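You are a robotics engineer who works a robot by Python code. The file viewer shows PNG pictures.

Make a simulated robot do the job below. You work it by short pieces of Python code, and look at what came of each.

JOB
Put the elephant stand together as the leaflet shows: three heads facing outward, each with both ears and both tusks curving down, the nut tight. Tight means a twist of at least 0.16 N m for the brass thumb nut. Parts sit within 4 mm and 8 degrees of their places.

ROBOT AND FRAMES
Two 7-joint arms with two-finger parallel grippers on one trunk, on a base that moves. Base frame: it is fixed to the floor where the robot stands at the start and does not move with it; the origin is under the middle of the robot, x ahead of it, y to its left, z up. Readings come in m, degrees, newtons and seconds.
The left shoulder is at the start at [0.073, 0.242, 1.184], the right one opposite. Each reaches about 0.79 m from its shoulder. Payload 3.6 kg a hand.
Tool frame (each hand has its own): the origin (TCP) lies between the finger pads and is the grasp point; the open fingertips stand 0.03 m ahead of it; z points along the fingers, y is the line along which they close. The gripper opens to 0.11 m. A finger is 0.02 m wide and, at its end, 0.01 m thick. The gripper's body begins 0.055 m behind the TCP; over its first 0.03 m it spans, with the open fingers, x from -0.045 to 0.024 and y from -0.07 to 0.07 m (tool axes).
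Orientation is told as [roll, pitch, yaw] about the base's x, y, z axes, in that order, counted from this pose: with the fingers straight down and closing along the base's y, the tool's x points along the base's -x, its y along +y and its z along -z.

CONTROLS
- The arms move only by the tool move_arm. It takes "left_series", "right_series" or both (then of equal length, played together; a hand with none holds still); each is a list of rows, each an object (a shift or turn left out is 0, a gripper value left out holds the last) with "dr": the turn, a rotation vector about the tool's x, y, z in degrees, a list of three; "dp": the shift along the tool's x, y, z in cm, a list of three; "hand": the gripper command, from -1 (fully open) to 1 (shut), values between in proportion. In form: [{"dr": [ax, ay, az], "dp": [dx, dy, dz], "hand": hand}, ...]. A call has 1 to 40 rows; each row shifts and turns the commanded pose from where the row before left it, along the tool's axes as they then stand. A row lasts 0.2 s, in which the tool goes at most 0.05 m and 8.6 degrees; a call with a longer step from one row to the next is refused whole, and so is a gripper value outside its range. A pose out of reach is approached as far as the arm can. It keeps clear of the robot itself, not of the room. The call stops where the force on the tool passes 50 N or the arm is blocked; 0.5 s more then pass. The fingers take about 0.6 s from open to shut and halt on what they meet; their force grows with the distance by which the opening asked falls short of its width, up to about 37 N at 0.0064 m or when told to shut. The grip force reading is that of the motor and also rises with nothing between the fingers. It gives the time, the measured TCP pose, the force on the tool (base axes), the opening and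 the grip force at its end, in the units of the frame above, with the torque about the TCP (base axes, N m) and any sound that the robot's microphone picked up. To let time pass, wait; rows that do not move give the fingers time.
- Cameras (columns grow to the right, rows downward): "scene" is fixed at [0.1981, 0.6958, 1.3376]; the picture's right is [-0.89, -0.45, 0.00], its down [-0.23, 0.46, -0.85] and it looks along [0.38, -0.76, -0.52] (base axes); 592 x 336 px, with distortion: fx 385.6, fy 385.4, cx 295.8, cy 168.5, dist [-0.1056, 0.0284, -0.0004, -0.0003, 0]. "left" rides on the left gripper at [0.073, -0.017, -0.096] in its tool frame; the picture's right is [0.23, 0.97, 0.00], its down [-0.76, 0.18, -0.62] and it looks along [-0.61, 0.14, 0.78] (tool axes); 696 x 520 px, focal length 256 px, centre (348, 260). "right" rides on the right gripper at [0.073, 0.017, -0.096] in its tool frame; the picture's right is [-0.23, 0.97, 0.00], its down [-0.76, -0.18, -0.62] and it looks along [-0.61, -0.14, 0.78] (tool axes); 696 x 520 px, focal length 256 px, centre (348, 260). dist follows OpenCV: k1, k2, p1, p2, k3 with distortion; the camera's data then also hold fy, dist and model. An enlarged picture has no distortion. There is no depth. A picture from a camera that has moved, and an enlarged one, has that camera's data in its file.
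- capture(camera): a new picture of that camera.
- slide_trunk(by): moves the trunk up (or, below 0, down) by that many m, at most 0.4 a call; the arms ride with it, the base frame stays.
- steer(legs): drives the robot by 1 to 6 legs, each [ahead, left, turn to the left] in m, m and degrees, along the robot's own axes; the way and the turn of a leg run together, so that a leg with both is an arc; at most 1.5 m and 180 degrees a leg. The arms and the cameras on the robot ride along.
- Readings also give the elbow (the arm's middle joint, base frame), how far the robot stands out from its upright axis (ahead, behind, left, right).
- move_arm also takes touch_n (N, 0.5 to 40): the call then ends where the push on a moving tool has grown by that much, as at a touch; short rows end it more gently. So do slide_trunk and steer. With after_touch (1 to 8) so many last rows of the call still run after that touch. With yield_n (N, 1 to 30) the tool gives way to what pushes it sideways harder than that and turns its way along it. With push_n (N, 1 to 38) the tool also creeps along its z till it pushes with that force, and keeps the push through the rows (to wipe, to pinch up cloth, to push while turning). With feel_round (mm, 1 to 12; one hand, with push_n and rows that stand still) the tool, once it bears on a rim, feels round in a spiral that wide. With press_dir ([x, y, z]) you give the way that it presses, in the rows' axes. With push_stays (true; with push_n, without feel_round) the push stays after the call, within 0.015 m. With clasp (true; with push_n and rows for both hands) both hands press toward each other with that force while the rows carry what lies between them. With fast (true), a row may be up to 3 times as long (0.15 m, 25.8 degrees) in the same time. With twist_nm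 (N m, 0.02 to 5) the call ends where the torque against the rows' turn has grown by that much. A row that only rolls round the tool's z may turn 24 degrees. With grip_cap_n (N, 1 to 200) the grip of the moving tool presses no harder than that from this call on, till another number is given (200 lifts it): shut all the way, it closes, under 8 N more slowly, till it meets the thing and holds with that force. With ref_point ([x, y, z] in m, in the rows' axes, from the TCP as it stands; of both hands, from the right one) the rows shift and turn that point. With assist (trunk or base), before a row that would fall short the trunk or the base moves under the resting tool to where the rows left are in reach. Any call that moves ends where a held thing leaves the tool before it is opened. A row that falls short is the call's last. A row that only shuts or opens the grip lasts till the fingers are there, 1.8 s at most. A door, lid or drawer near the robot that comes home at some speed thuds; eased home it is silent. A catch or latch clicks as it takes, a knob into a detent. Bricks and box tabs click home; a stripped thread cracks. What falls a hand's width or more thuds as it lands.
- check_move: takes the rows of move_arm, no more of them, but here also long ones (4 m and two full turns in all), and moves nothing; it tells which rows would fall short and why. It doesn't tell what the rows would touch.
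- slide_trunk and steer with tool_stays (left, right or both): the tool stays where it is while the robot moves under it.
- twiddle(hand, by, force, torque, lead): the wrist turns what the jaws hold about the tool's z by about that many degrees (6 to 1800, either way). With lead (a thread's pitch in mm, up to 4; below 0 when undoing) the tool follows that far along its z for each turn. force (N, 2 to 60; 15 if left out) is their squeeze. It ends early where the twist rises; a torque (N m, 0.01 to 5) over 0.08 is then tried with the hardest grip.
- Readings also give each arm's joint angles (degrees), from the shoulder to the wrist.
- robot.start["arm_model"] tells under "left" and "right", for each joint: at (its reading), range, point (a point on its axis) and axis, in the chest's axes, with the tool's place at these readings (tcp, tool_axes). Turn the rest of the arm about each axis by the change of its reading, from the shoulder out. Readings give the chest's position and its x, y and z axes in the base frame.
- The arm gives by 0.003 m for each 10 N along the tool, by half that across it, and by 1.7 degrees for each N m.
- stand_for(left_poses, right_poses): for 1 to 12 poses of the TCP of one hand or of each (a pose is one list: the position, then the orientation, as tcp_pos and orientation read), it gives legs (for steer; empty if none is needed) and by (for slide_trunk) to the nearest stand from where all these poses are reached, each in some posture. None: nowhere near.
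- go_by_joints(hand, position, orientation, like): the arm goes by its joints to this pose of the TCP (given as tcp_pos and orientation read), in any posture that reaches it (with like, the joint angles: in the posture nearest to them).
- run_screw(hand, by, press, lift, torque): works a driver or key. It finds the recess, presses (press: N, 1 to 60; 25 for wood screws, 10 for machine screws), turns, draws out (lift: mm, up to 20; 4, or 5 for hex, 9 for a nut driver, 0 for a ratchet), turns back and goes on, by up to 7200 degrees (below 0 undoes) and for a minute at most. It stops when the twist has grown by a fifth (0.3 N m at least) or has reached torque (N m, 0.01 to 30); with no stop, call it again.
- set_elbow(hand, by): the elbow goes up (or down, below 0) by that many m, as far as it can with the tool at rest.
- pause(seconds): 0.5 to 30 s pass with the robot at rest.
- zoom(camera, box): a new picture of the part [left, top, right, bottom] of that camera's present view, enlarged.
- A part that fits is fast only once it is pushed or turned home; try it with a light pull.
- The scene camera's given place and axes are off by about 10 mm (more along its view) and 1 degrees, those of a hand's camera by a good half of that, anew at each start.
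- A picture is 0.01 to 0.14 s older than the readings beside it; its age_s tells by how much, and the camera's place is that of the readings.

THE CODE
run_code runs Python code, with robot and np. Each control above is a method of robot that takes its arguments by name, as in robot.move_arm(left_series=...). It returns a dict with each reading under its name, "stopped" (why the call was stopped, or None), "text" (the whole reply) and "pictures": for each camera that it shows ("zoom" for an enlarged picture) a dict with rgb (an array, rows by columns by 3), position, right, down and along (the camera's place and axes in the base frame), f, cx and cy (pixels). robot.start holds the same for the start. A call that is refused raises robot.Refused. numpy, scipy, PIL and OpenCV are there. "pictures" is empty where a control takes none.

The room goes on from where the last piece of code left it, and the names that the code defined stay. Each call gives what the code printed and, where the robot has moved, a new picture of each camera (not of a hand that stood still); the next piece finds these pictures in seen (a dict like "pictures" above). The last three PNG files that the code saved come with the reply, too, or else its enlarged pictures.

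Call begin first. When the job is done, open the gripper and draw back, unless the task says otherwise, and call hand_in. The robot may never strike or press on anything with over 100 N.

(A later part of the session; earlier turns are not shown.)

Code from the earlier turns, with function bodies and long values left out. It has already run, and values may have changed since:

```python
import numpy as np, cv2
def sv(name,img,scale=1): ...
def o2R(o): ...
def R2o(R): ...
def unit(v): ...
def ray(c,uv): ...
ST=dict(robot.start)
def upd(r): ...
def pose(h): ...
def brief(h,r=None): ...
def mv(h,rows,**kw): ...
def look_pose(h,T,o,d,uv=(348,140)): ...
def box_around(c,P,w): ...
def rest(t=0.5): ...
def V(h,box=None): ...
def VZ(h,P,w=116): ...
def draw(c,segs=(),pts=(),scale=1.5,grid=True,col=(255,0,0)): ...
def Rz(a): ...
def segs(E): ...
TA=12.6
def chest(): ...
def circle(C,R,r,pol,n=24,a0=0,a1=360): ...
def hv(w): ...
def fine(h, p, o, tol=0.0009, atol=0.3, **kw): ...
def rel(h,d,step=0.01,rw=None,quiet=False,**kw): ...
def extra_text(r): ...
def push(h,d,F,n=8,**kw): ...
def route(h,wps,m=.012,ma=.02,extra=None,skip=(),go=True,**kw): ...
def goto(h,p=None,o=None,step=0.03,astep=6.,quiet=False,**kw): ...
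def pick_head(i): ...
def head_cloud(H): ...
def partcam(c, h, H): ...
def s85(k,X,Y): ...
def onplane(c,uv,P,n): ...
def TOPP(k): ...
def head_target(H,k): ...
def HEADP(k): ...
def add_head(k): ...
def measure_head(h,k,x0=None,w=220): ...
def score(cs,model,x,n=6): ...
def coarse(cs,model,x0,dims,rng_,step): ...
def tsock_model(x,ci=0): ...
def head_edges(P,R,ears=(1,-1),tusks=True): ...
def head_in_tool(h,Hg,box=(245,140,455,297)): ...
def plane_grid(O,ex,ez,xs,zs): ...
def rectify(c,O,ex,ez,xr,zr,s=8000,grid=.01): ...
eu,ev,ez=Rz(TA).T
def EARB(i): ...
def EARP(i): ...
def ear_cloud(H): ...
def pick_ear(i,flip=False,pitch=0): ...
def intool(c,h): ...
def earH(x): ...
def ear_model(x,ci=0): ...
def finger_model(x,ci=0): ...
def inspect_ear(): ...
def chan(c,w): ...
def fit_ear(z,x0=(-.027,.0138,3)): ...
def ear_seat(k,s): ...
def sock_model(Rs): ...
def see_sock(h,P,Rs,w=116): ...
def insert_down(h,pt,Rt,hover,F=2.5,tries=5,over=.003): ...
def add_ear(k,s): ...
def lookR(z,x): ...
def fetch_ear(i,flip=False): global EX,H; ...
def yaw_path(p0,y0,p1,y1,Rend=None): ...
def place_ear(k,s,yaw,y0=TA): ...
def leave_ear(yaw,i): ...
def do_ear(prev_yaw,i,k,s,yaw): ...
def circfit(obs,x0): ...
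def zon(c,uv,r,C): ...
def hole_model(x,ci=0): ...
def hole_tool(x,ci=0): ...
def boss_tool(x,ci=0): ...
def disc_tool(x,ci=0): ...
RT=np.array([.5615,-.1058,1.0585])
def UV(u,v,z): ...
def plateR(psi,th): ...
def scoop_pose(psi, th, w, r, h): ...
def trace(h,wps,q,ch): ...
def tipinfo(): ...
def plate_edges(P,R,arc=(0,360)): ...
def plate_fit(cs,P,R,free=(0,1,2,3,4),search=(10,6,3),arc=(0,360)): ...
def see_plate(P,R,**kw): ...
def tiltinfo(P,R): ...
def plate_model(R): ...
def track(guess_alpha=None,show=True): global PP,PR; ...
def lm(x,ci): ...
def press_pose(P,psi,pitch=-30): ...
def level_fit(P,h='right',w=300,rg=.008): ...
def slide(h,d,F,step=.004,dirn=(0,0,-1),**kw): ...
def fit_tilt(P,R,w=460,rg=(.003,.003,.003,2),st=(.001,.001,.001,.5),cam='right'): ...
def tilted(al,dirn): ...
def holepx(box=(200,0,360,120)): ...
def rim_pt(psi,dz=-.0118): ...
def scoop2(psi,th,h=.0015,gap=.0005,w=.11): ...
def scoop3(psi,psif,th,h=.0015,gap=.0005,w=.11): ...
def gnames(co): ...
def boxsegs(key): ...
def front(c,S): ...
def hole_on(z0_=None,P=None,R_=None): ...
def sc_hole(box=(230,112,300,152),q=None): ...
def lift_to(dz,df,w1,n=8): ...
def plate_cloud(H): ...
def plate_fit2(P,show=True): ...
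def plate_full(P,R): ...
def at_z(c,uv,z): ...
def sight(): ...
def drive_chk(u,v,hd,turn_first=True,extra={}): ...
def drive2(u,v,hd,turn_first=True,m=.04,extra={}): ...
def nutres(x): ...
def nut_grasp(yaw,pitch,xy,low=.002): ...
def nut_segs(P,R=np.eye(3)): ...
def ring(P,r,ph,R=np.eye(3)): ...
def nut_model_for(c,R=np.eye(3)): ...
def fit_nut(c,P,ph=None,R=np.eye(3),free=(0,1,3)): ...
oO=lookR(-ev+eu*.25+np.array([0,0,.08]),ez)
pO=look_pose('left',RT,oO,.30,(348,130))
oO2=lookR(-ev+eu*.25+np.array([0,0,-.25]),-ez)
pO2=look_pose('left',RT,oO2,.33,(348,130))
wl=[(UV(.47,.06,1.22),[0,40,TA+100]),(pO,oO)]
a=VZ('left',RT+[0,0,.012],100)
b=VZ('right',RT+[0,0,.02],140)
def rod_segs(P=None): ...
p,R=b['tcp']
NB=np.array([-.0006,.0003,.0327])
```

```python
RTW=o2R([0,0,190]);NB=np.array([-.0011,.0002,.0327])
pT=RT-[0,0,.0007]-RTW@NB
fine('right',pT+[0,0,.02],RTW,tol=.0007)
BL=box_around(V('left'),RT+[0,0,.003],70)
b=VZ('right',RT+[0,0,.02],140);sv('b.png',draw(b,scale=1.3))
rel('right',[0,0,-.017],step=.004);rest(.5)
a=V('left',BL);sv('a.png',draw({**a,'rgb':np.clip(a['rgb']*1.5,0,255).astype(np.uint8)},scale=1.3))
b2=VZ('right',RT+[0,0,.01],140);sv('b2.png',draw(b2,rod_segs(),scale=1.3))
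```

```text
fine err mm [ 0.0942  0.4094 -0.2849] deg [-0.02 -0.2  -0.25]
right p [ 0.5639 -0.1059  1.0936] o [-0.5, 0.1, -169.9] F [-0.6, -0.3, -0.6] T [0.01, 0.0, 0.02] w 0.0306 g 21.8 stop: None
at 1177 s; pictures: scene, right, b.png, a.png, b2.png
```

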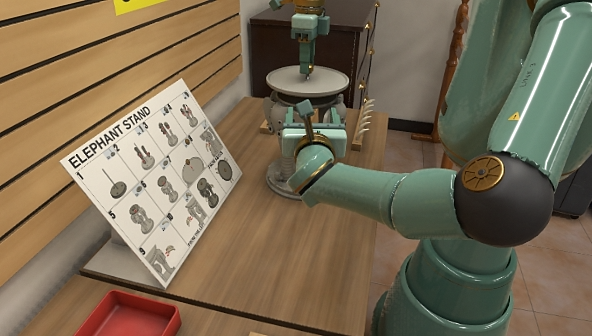

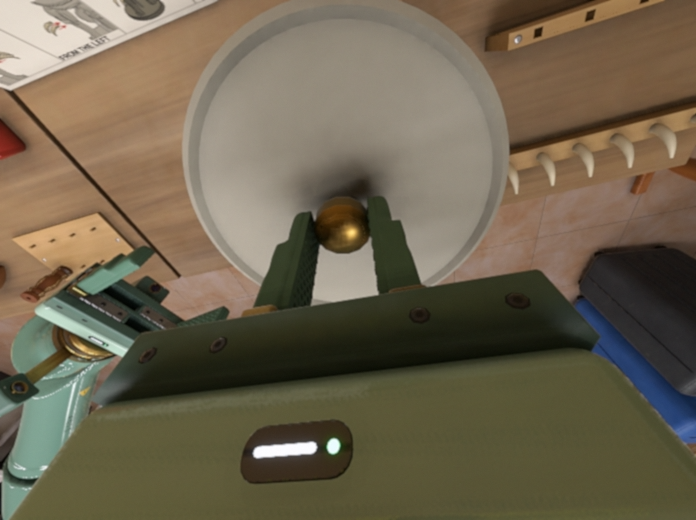

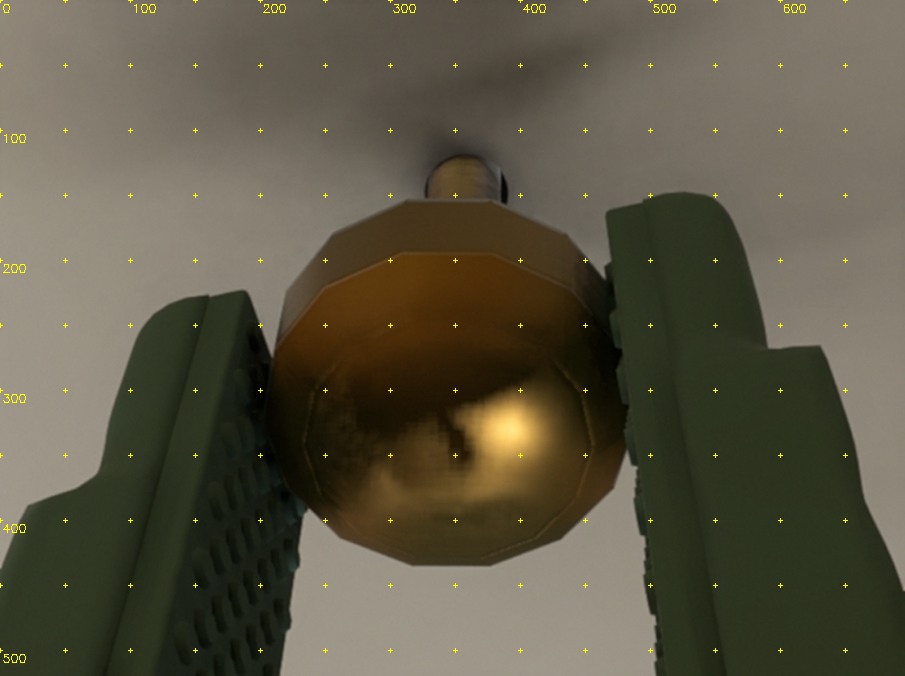

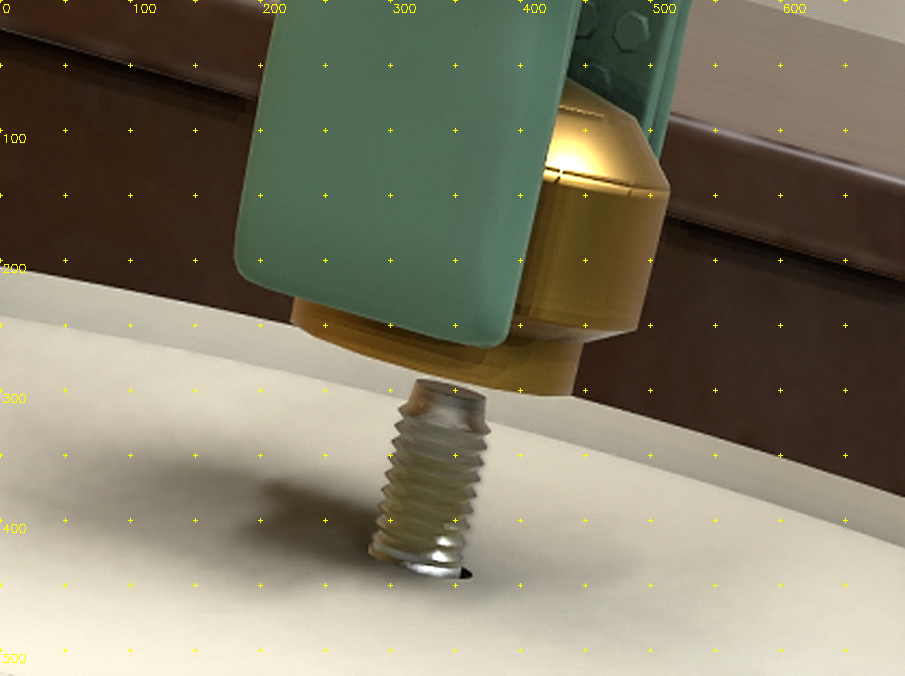

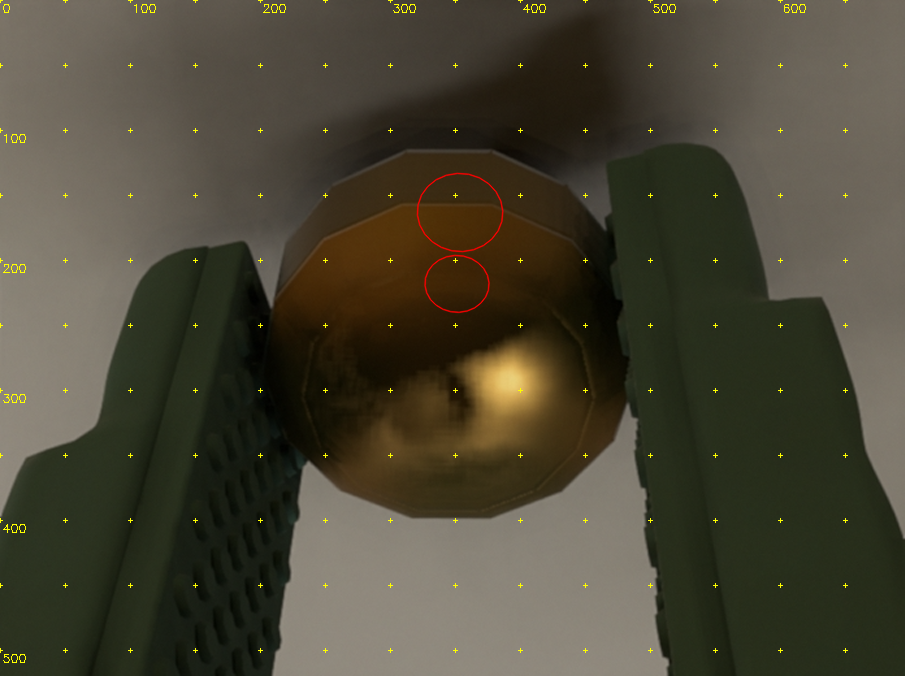

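```python
p,R=b['tcp'];Pr=at_z(b,(464.5/1.3,190/1.3),1.046);print('rod in tool (hover)',R.T@(Pr-p)*1000)
Pn=at_z(b,(448.5/1.3,253/1.3),(p+R@[0,0,.0327-.016])[2]);print('nut front face in tool',R.T@(Pn-p)*1000)
nrm=unit(np.r_[(RT-a['position'])[:2],0]);side=np.cross(nrm,ez)
def on_v(c,uv):
    o_,d_=ray(c,np.array(uv)/1.3);return o_+d_*((RT-o_)@nrm)/(d_@nrm)
A_=on_v(a,(432.5,356.5));B_=on_v(a,(451,388));print('nut - rod: side',(A_-B_)@side*1000,'z',(A_-B_)[2]*1000,side,B_)
```

```text
rod in tool (hover) [-1.9661  1.0057 64.5551]
nut front face in tool [13.956   4.0307 16.6741]
nut - rod: side -1.9999013217300772 z 1.9217448482151678 [-0.9156 -0.4022  0.    ] [ 0.5608 -0.1061  1.0582]
at 1177 s; pictures: none, as the robot has not moved
```

```python
rel('right',side*.002+RTW[:,1]*.0002,step=.002);rest(.5)
a=V('left',BL);sv('a.png',draw({**a,'rgb':np.clip(a['rgb']*1.5,0,255).astype(np.uint8)},scale=1.3))
print(V('right')['tcp'][0]-pT)
```

```text
right p [ 0.5634 -0.1056  1.0927] o [-0.5, 0.1, -169.9] F [-0.4, -0.3, -0.6] T [0.02, -0.01, 0.01] w 0.0306 g 21.6 stop: None
[ 0.0004 -0.0004  0.0028]
at 1178 s; pictures: scene, a.png
```

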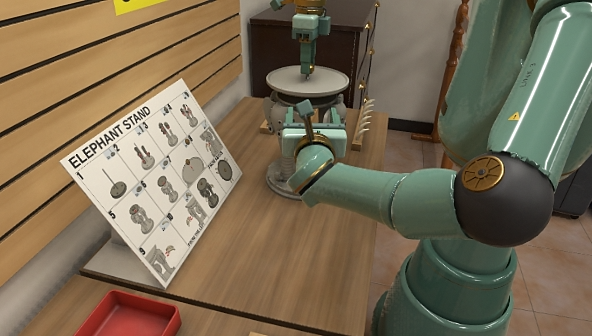

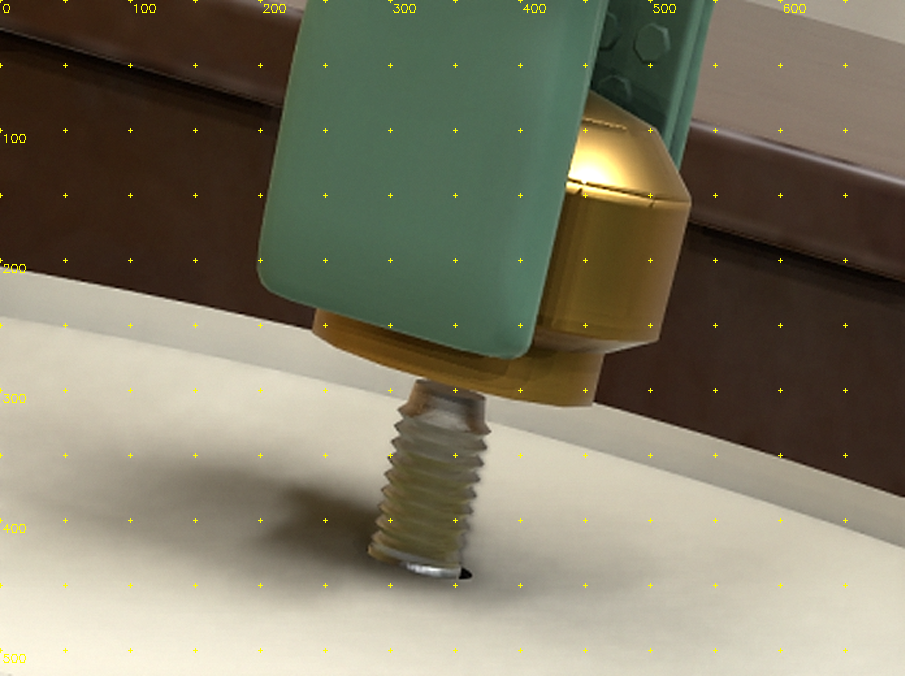

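```python
def lview(name='a.png',box=None,sc=1.3):
    a=V('left',BL if box is None else box);sv(name,draw({**a,'rgb':np.clip(a['rgb']*1.5,0,255).astype(np.uint8)},scale=sc));return a
z0_=V('right')['tcp'][0][2]
r=rel('right',[0,0,-.008],step=.001,touch_n=2.5);rest(1);brief('right')
print((V('right')['tcp'][0]-pT)*1000);a=lview()
```

```text
right p [ 0.5609 -0.1058  1.0844] o [-0.5, 0.1, -169.9] F [0.8, -1.0, -0.8] T [0.03, 0.0, -0.01] w 0.0306 g 22.2 stop: None
right p [ 0.5609 -0.1057  1.0846] o [-0.5, 0.2, -169.9] F [0.5, -0.5, -0.3] T [0.01, -0.02, 0.04] w 0.0306 g 21.8 stop: None
[-1.1789 -0.2858 -5.8557]
at 1181 s; pictures: scene, right, a.png
```

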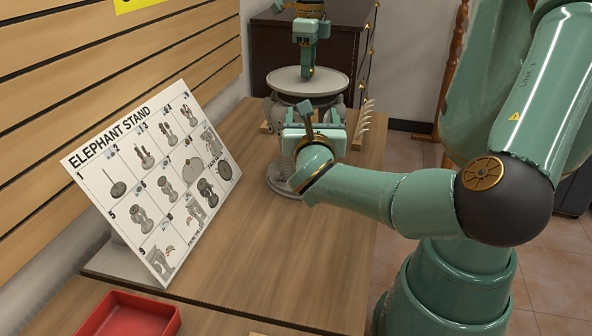

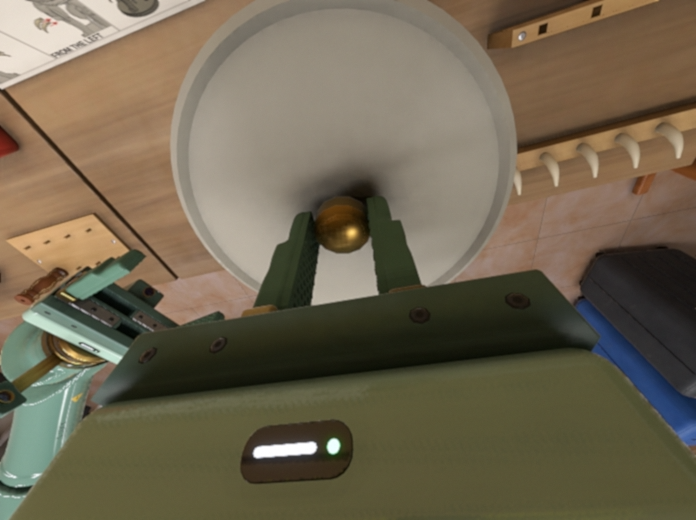

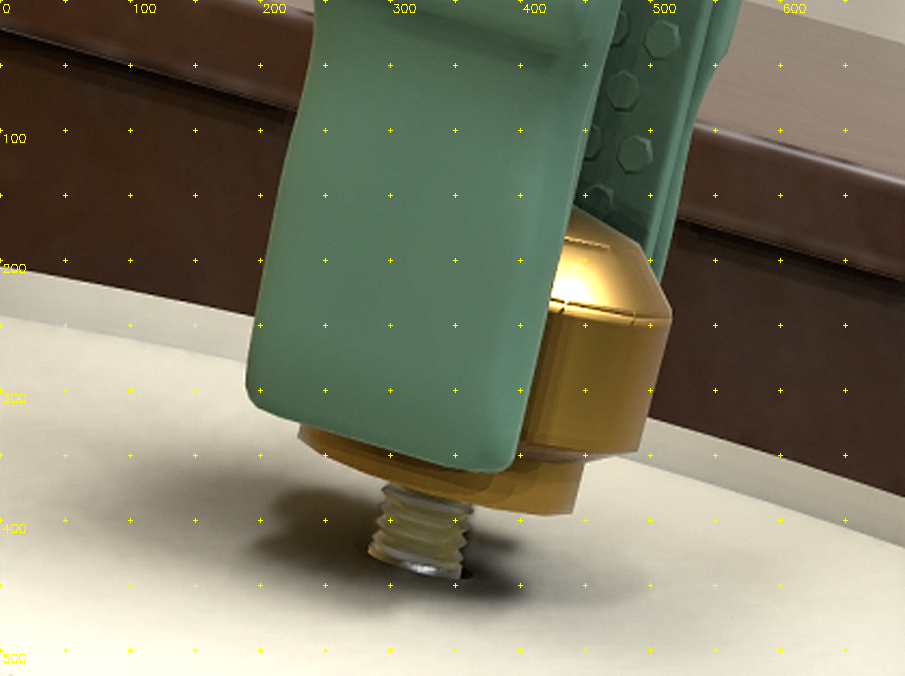

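```python
r=rel('right',[0,0,-.006],step=.001,touch_n=2.5);rest(1);brief('right')
print((V('right')['tcp'][0]-pT)*1000);a=lview()
```

```text
right p [ 0.5622 -0.1065  1.084 ] o [-0.5, 0.2, -169.9] F [1.7, 1.3, -0.5] T [-0.02, -0.01, -0.02] w 0.0306 g 21.4 stop: stopped in row 4 (right hand): the force on the tool changed by as much as was asked; the commanded pose now lies on the row's line, as far along as the tool got
right p [ 0.5622 -0.1065  1.084 ] o [-0.5, 0.2, -169.9] F [1.2, 1.1, -1.1] T [-0.02, 0.01, -0.02] w 0.0306 g 21.6 stop: None
[-0.2178 -0.3294 -6.5279]
at 1183 s; pictures: scene, a.png
```

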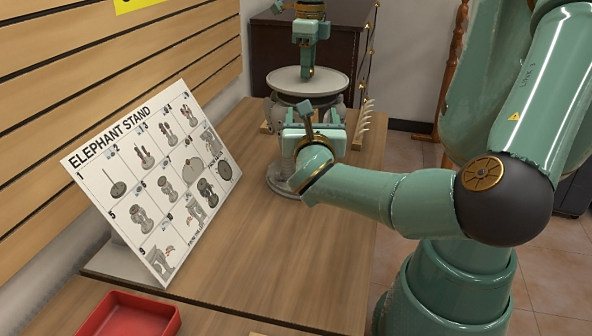

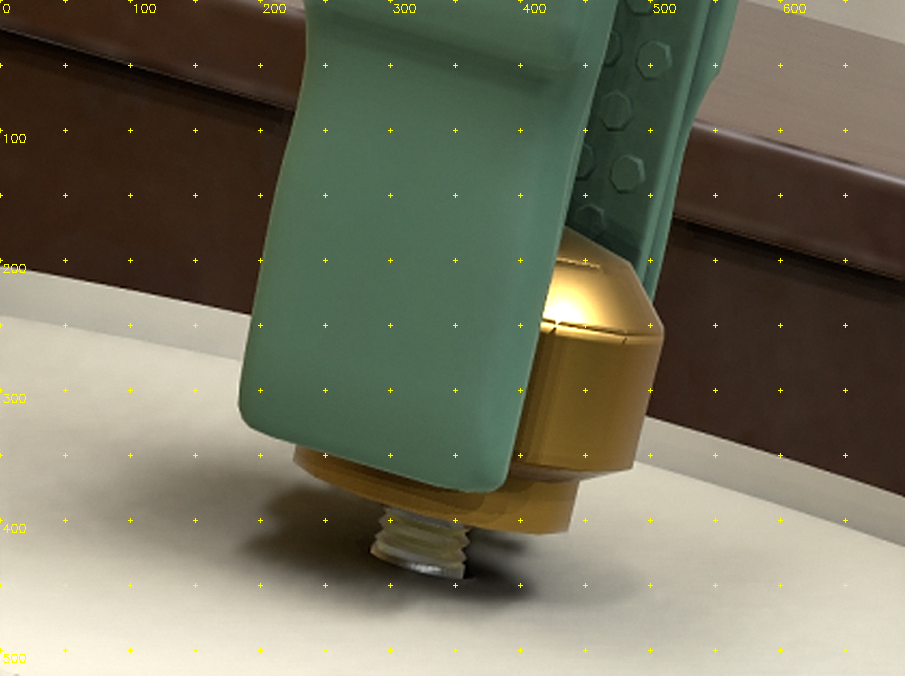

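```python
rel('right',[.0004,.0003,0],step=.001);rest(1);brief('right')
push('right',(0,0,-1),3,n=10);rest(1);brief('right')
print((V('right')['tcp'][0]-pT)*1000);a=lview()
```

```text
right p [ 0.5622 -0.1065  1.084 ] o [-0.5, 0.2, -169.9] F [1.1, 0.7, -1.4] T [0.01, -0.02, -0.01] w 0.0306 g 21.6 stop: None
right p [ 0.5622 -0.1065  1.084 ] o [-0.5, 0.2, -169.9] F [0.6, 1.4, -1.3] T [-0.01, 0.01, 0.0] w 0.0306 g 21.9 stop: None
push moved [0. 0. 0.] ['stops so far: 1, the hardest at 73 N']
right p [ 0.5622 -0.1065  1.084 ] o [-0.5, 0.2, -169.9] F [1.5, 1.3, 2.3] T [-0.01, -0.04, -0.01] w 0.0306 g 21.9 stop: None
right p [ 0.5622 -0.1065  1.084 ] o [-0.5, 0.2, -169.9] F [2.3, 1.2, 2.2] T [0.02, -0.04, -0.01] w 0.0306 g 21.5 stop: None
[-0.208  -0.3218 -6.5351]
at 1188 s; pictures: scene, a.png
```

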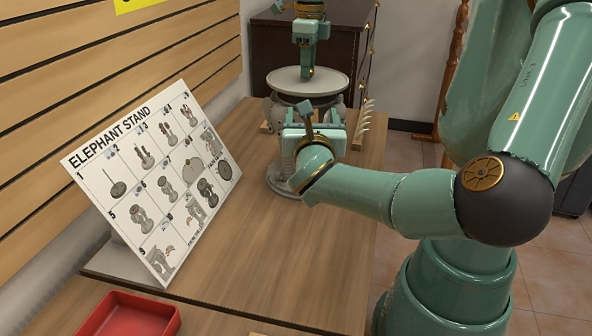

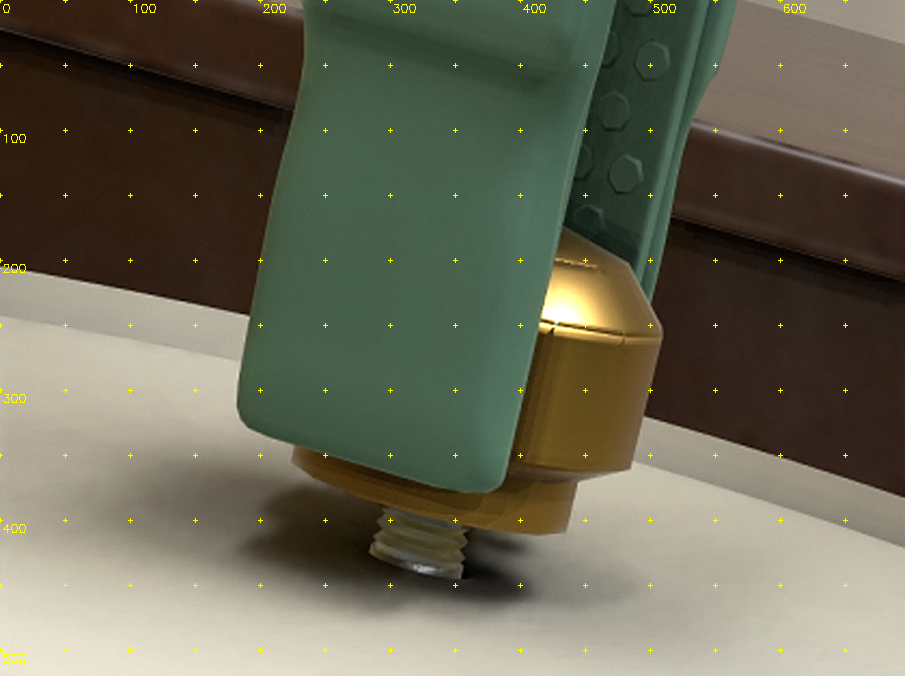

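```python
rel('right',[.0003,.0002,0],step=.001,quiet=True)
r=mv('right',[{'dr':[0,0,6]}]*15+[{}]*2,push_n=3,ref_point=[-.0011,.0002,.02]);print(extra_text(r));rest(1);brief('right')
print((V('right')['tcp'][0]-pT)*1000,ST['right_joint angles']);a=lview()
```

```text
["right joints allow a turn about the tool's z of: [60.0, -310.0]", 'stops so far: 1, the hardest at 73 N']
right p [ 0.5617 -0.107   1.0836] o [-0.2, -0.2, 100.0] F [2.7, 0.5, 3.5] T [0.0, 0.01, -0.02] w 0.0306 g 21.6 stop: None
[-0.8614 -0.9906 -7.1486] [77.0, 18.7, -75.5, 92.3, -148.1, 123.1, 119.6]
at 1193 s; pictures: scene, right, a.png
```

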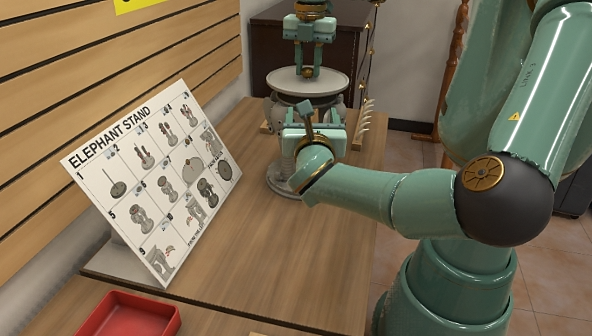

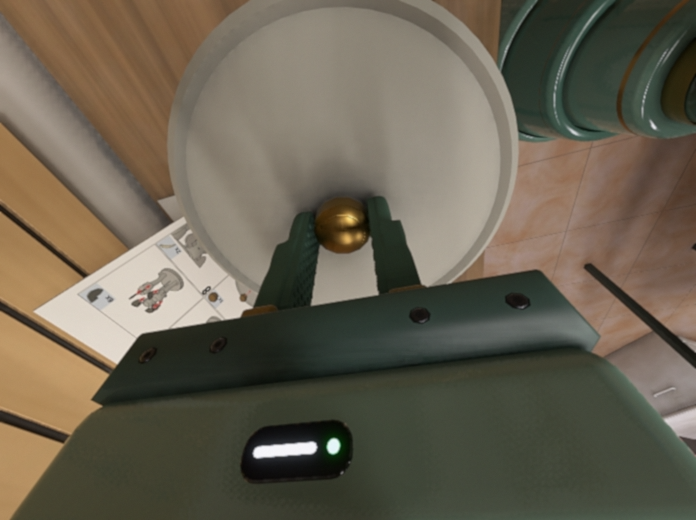

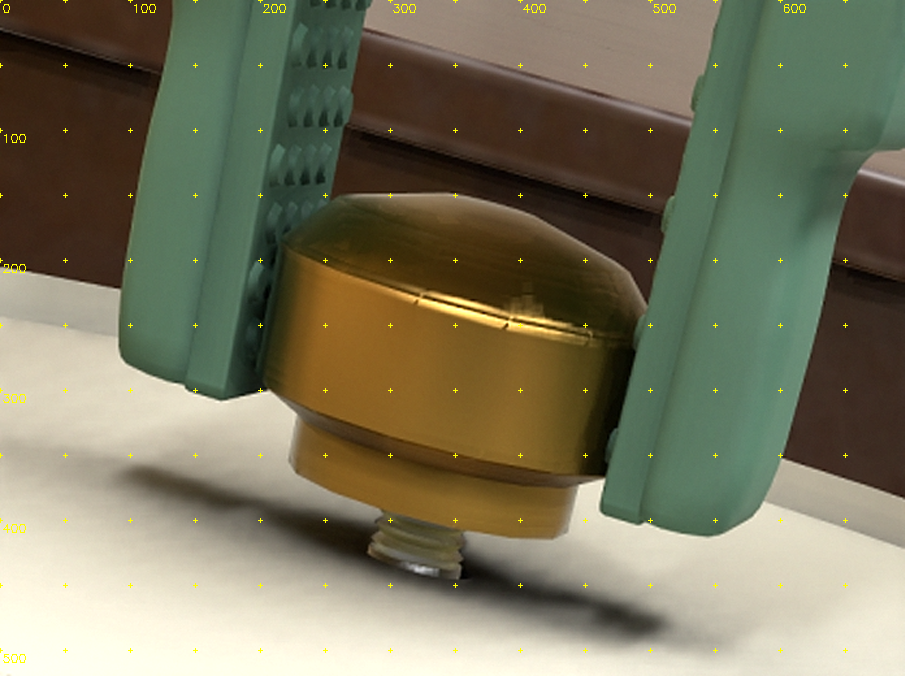

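```python
mv('right',[{'hand':hv(.04)},{},{}]);rest(.5);brief('right')
def centre_on_nut(zb,n=3,hz=.0332):
    for i in range(n):
        rest(.5);c=VZ('right',np.r_[RT[:2],zb+.012],110);x4,im=fit_nut(c,np.r_[RT[:2],zb]);p,R=c['tcp'];e=R.T@(x4[:3]-p);print('nut base in tool',(e*1000).round(2),x4)
        e[2]-=hz
        if np.abs(e[:2]).max()<.0005 and abs(e[2])<.001: break
        rel('right',R@e,quiet=True)
    return im
ZB=on_v(a,(429,497))[2];print(ZB)
p,R=pose('right');goto('right',np.r_[RT[:2],ZB+.0332],[0,0,190],step=.004,astep=8)
im=centre_on_nut(ZB);sv('n.png',im);a=lview()
```

```text
right p [ 0.5605 -0.1076  1.0824] o [-0.1, -0.2, 100.0] F [-0.1, -0.7, 1.0] T [0.01, 0.04, -0.01] w 0.0393 g 0.1 stop: None
1.0495415419189666
right p [ 0.5649 -0.1059  1.0818] o [0.4, -0.2, -169.9] F [-0.3, 1.0, -0.2] T [0.0, -0.03, -0.02] w 0.0393 g 0.1 stop: None
edgefit n 64 med 0.52 p90 0.77
nut base in tool [-2.76  0.4  31.5 ] [ 0.562  -0.1068  1.0495 22.2322]
edgefit n 64 med 0.48 p90 0.76
nut base in tool [ 0.69  0.25 33.28] [ 0.5611 -0.1054  1.0495 22.5394]
edgefit n 64 med 0.34 p90 0.65
nut base in tool [-0.15  0.53 33.16] [ 0.5608 -0.106   1.0495 22.5476]
at 1201 s; pictures: scene, right, n.png, a.png
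```

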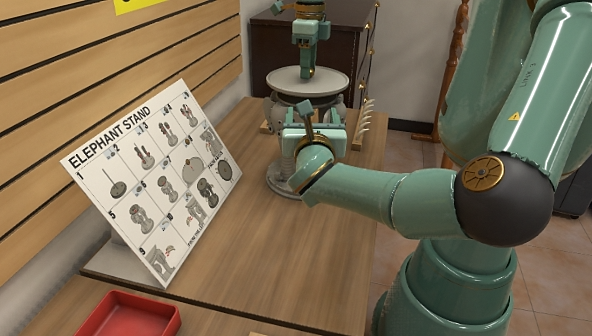

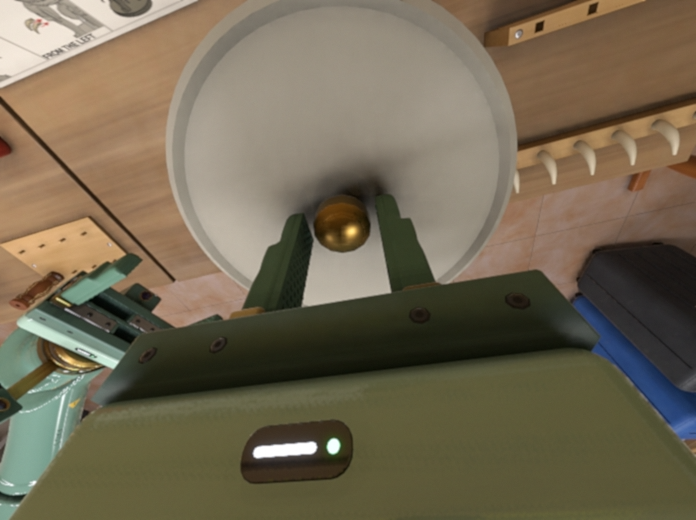

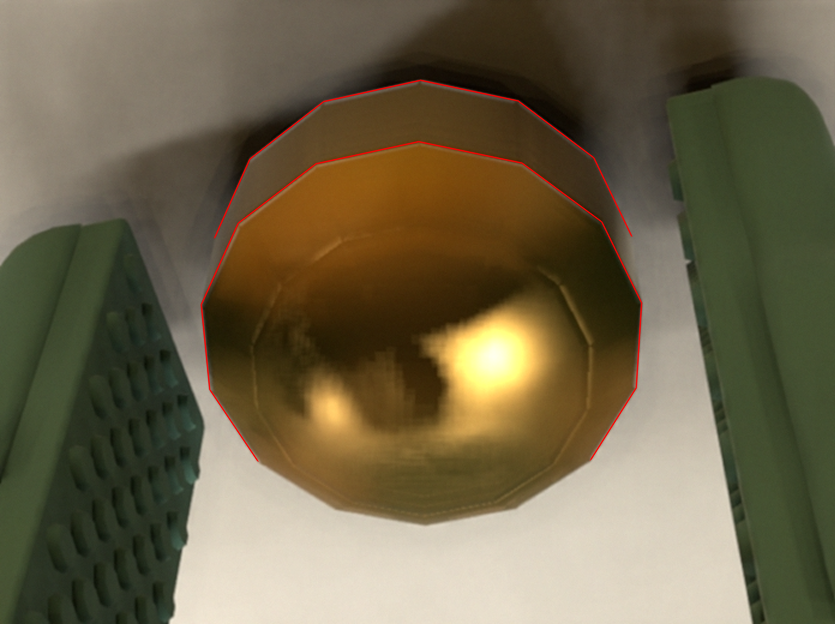

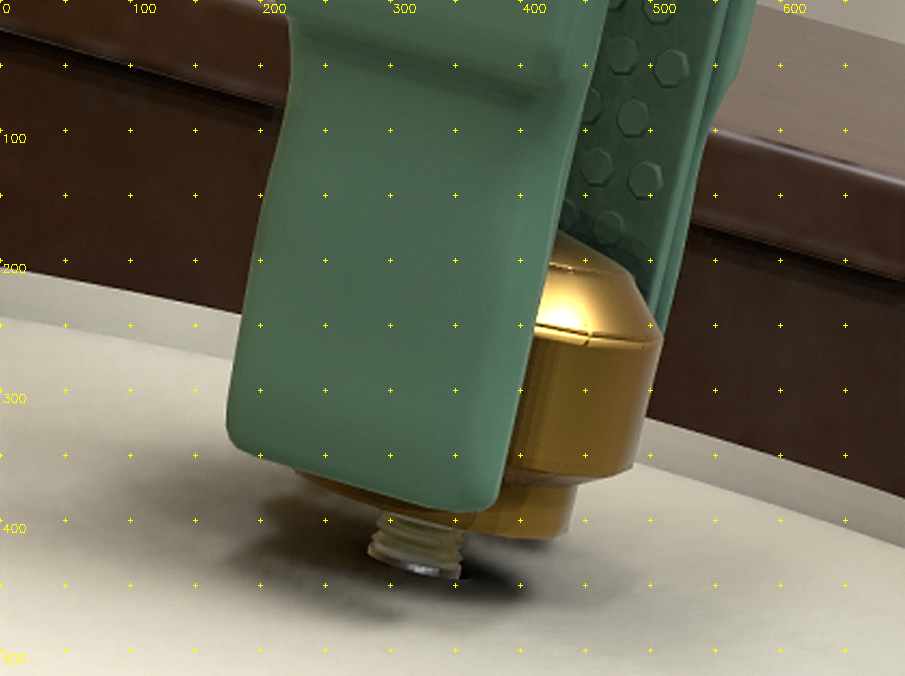

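```python
mv('right',[{}],grip_cap_n=200)
r=robot.twiddle(hand='right',by=360,force=15,torque=.08,lead=1.25);upd(r);print(r['text'][-900:]);rest(.5);brief('right')
a=lview()
```

```text
ce: [-0.04, -0.22, -0.24]
left_wrist_torque: [0.0, 0.0, 0.02]
left_gripper_width: 0.0749
left_grasp_force: 0.0
left_joint angles: [30.6, 53.5, -62.9, 97.4, -16.6, 47.9, -141.6]
left_elbow: [0.1455, 0.3497, 1.1343]
right_tcp_pos: [0.5627, -0.1065, 1.0822]
right_orientation: [-0.2, -0.1, -170.3]
right_wrist_force: [-0.4, 0.1, -0.8]
right_mean force: [0.26, 0.2, -0.48]
right_wrist_torque: [-0.01, 0.01, -0.01]
right_gripper_width: 0.0475
right_grasp_force: 0.2
right_joint angles: [93.0, 19.6, -96.7, 91.8, -121.2, 99.9, 43.9]
right_elbow: [0.5066, -0.3891, 1.3059]
trunk travel left (down, up): [-0.427, 0.336]
robot x, y, heading: [0.1005, -0.1493, 12.1]
stands out: [0.56, 0.311, 0.552, 0.382]
chest position: [0.1216, -0.1453, 1.313]
chest axes: [[0.9764, 0.2081, -0.0584], [-0.2084, 0.978, -0.0001], [0.0571, 0.0123, 0.9983]]
stops so far: 1, the hardest at 73 N
fingers rolled: 360.0
strokes: 4
right p [ 0.5628 -0.1065  1.0822] o [-0.2, -0.1, -170.3] F [-0.9, -0.1, 0.3] T [0.0, -0.01, 0.02] w 0.0475 g 0.1 stop: None
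at 1228 s; pictures: scene, right, a.png
```

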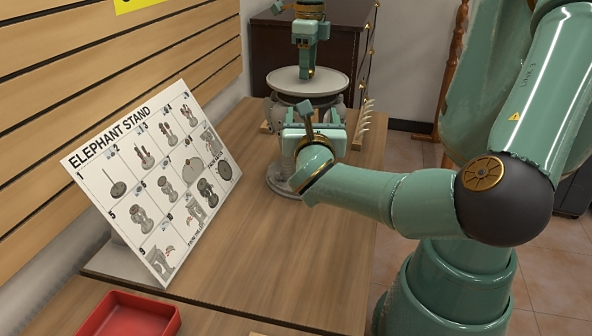

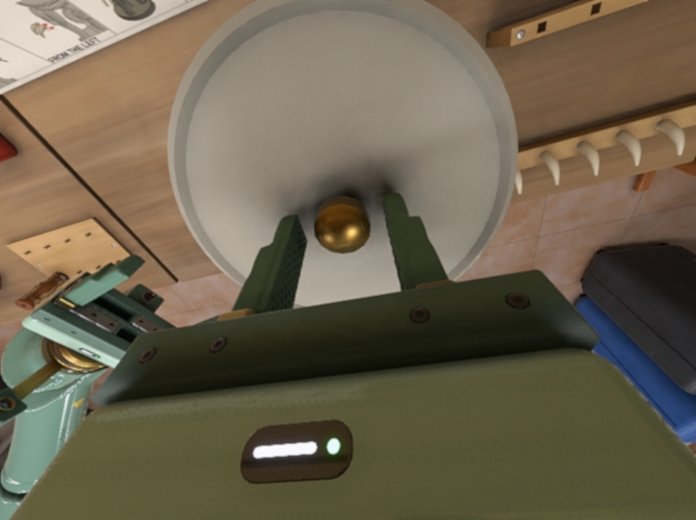

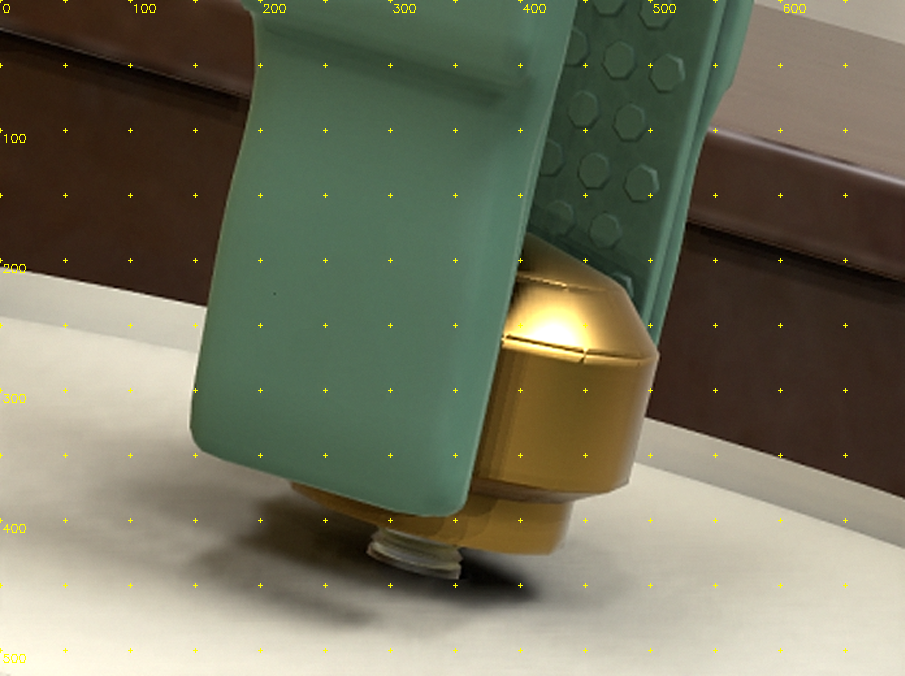

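```python
r=robot.twiddle(hand='right',by=1080,force=15,torque=.08,lead=1.25);upd(r);print(r['stopped'],r['text'][-200:]);rest(.5);brief('right')
a=lview()
```

```text
None t position: [0.1216, -0.1453, 1.313]
chest axes: [[0.9764, 0.2081, -0.0584], [-0.2084, 0.978, -0.0001], [0.0571, 0.0123, 0.9983]]
stops so far: 1, the hardest at 73 N
fingers rolled: 1030.0
strokes: 7
right p [ 0.5605 -0.1054  1.0806] o [-0.4, -0.1, 59.4] F [1.3, -0.3, -0.4] T [0.01, -0.02, -0.03] w 0.0475 g 0.1 stop: None
at 1288 s; pictures: scene, right, a.png
```

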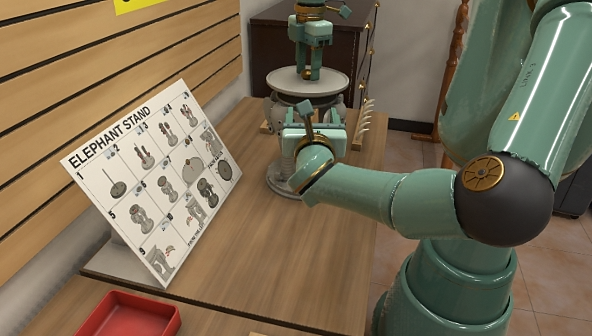

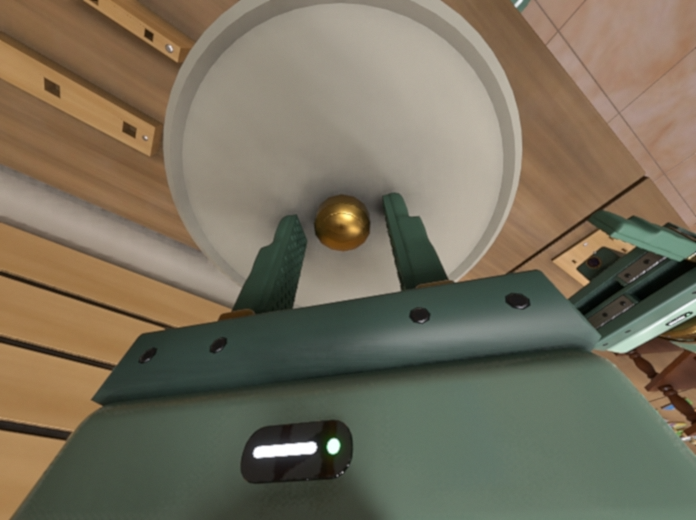

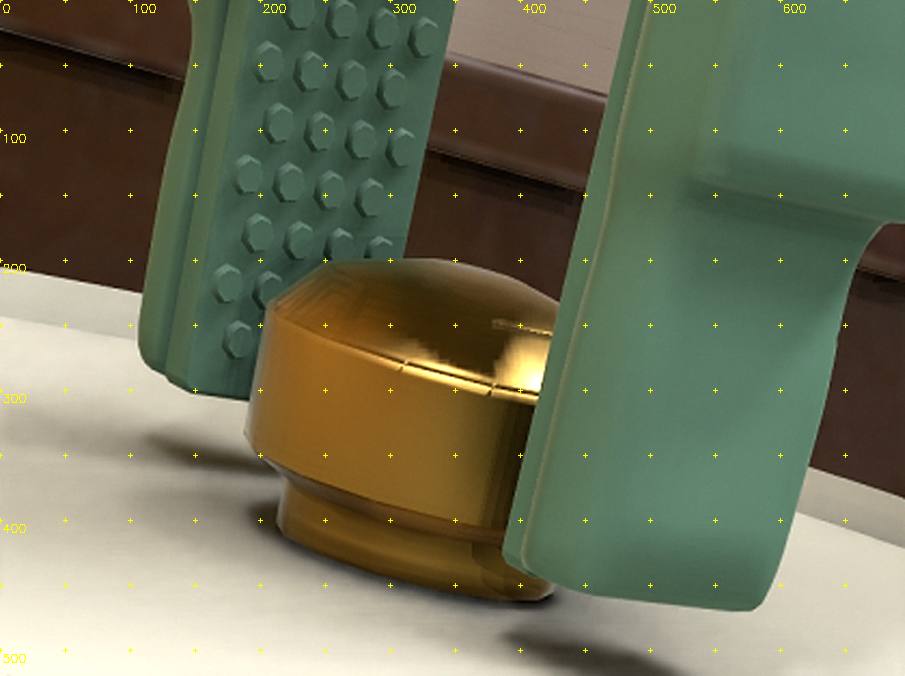

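```python
print({k:v for k,v in r.items() if k not in ('text','pictures') and not k.startswith('left')});print(r['text'][:200])
r=robot.twiddle(hand='right',by=540,force=15,torque=.08,lead=1.25);upd(r);print(r['stopped'],r['text'][:200],r['text'][-200:]);rest(.5);brief('right')
a=lview()
```

```text
{'stopped': None, 'clock': 1287.3, 'right_tcp_pos': [0.5605, -0.1055, 1.0805], 'right_orientation': [-0.4, -0.1, 59.4], 'right_wrist_force': [0.3, -0.3, -0.5], 'right_mean force': [0.34, -0.01, -0.28], 'right_wrist_torque': [0.04, 0.02, 0.04], 'right_gripper_width': 0.0475, 'right_grasp_force': 0.0, 'right_joint angles': [85.7, 19.7, -87.6, 92.2, -133.1, 109.7, 169.6], 'right_elbow': [0.5034, -0.3868, 1.2717], 'trunk travel left (down, up)': [-0.427, 0.336], 'robot x, y, heading': [0.1005, -0.1493, 12.1], 'stands out': [0.516, 0.311, 0.552, 0.379], 'chest position': [0.1216, -0.1453, 1.313], 'chest axes': [[0.9764, 0.2081, -0.0584], [-0.2084, 0.978, -0.0001], [0.0571, 0.0123, 0.9983]], 'stops so far': '1, the hardest at 73 N', 'fingers rolled': 1030.0, 'strokes': 7}
clock: 1287.3
left_tcp_pos: [0.4707, 0.0672, 1.0306]
left_orientation: [179.3, 85.4, -64.1]
left_wrist_force: [0.0, -0.3, 0.5]
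left_mean force: [0.13, 0.04, 0.03]
left_wrist_torque: [0.02, -0.02, -0.0
the twist at the wrist rose to the torque asked for clock: 1310.0
left_tcp_pos: [0.4707, 0.0673, 1.0307]
left_orientation: [179.2, 85.3, -64.1]
left_wrist_force: [0.0, -0.5, -0.2]
left_mean force: [-0.07, 0.1, -0.04]
left_wrist_torque: [-0.02, 0.0, -0. .2081, -0.0584], [-0.2084, 0.978, -0.0001], [0.0571, 0.0123, 0.9983]]
stops so far: 1, the hardest at 73 N
fingers rolled: 110.0
strokes: 3
stopped: the twist at the wrist rose to the torque asked for
right p [ 0.5605 -0.1056  1.0806] o [-0.2, 0.6, 170.7] F [0.4, 1.0, -0.3] T [-0.03, 0.0, -0.01] w 0.0478 g 0.2 stop: None
at 1311 s; pictures: scene, right, a.png
```

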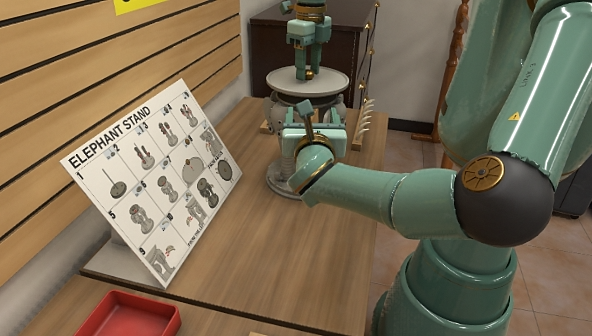

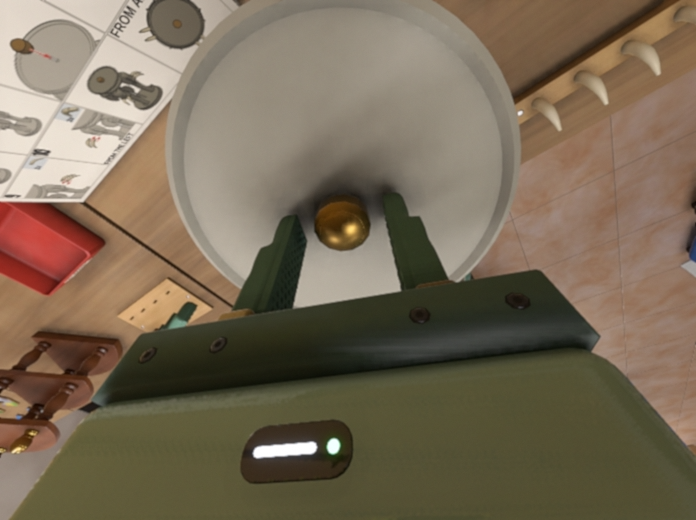

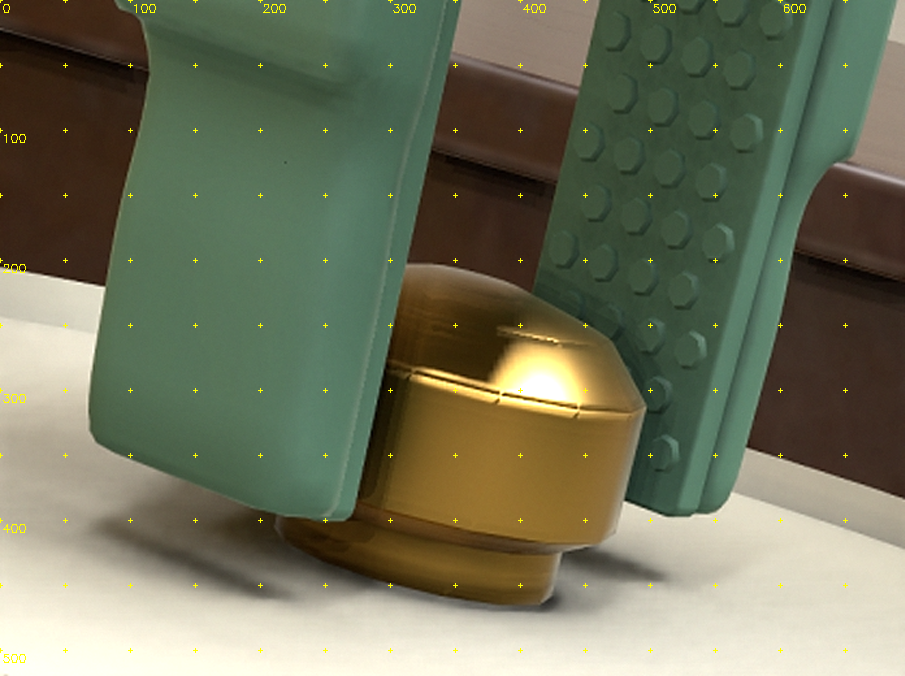

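```python
ZB=on_v(a,(415,567))[2];print(ZB)
im=centre_on_nut(ZB,hz=.0335)
before=V('left',(230,100,470,330))
r=robot.twiddle(hand='right',by=180,force=25,torque=.22,lead=1.25);upd(r);print(r['stopped'],r['text'][-160:]);rest(.5);brief('right')
a=lview();after=V('left',(230,100,470,330))
sv('d.png',np.hstack([before['rgb'],after['rgb']]))
```

```text
1.0441979673296815
edgefit n 64 med 0.5 p90 1.25
nut base in tool [-1.03  0.26 36.04] [ 0.5607 -0.1059  1.0442 24.3757]
edgefit n 64 med 0.52 p90 1.03
nut base in tool [-0.04 -0.32 33.57] [ 0.561  -0.1063  1.0442 24.43  ]
the twist at the wrist rose to the torque asked for 01], [0.0571, 0.0123, 0.9983]]
stops so far: 1, the hardest at 73 N
fingers rolled: 11.0
strokes: 2
stopped: the twist at the wrist rose to the torque asked for
right p [ 0.5615 -0.1065  1.0782] o [-0.4, 0.6, 144.4] F [0.2, 0.1, -0.8] T [-0.02, -0.01, 0.0] w 0.0475 g 0.2 stop: None
at 1324 s; pictures: scene, right, a.png, d.png
```

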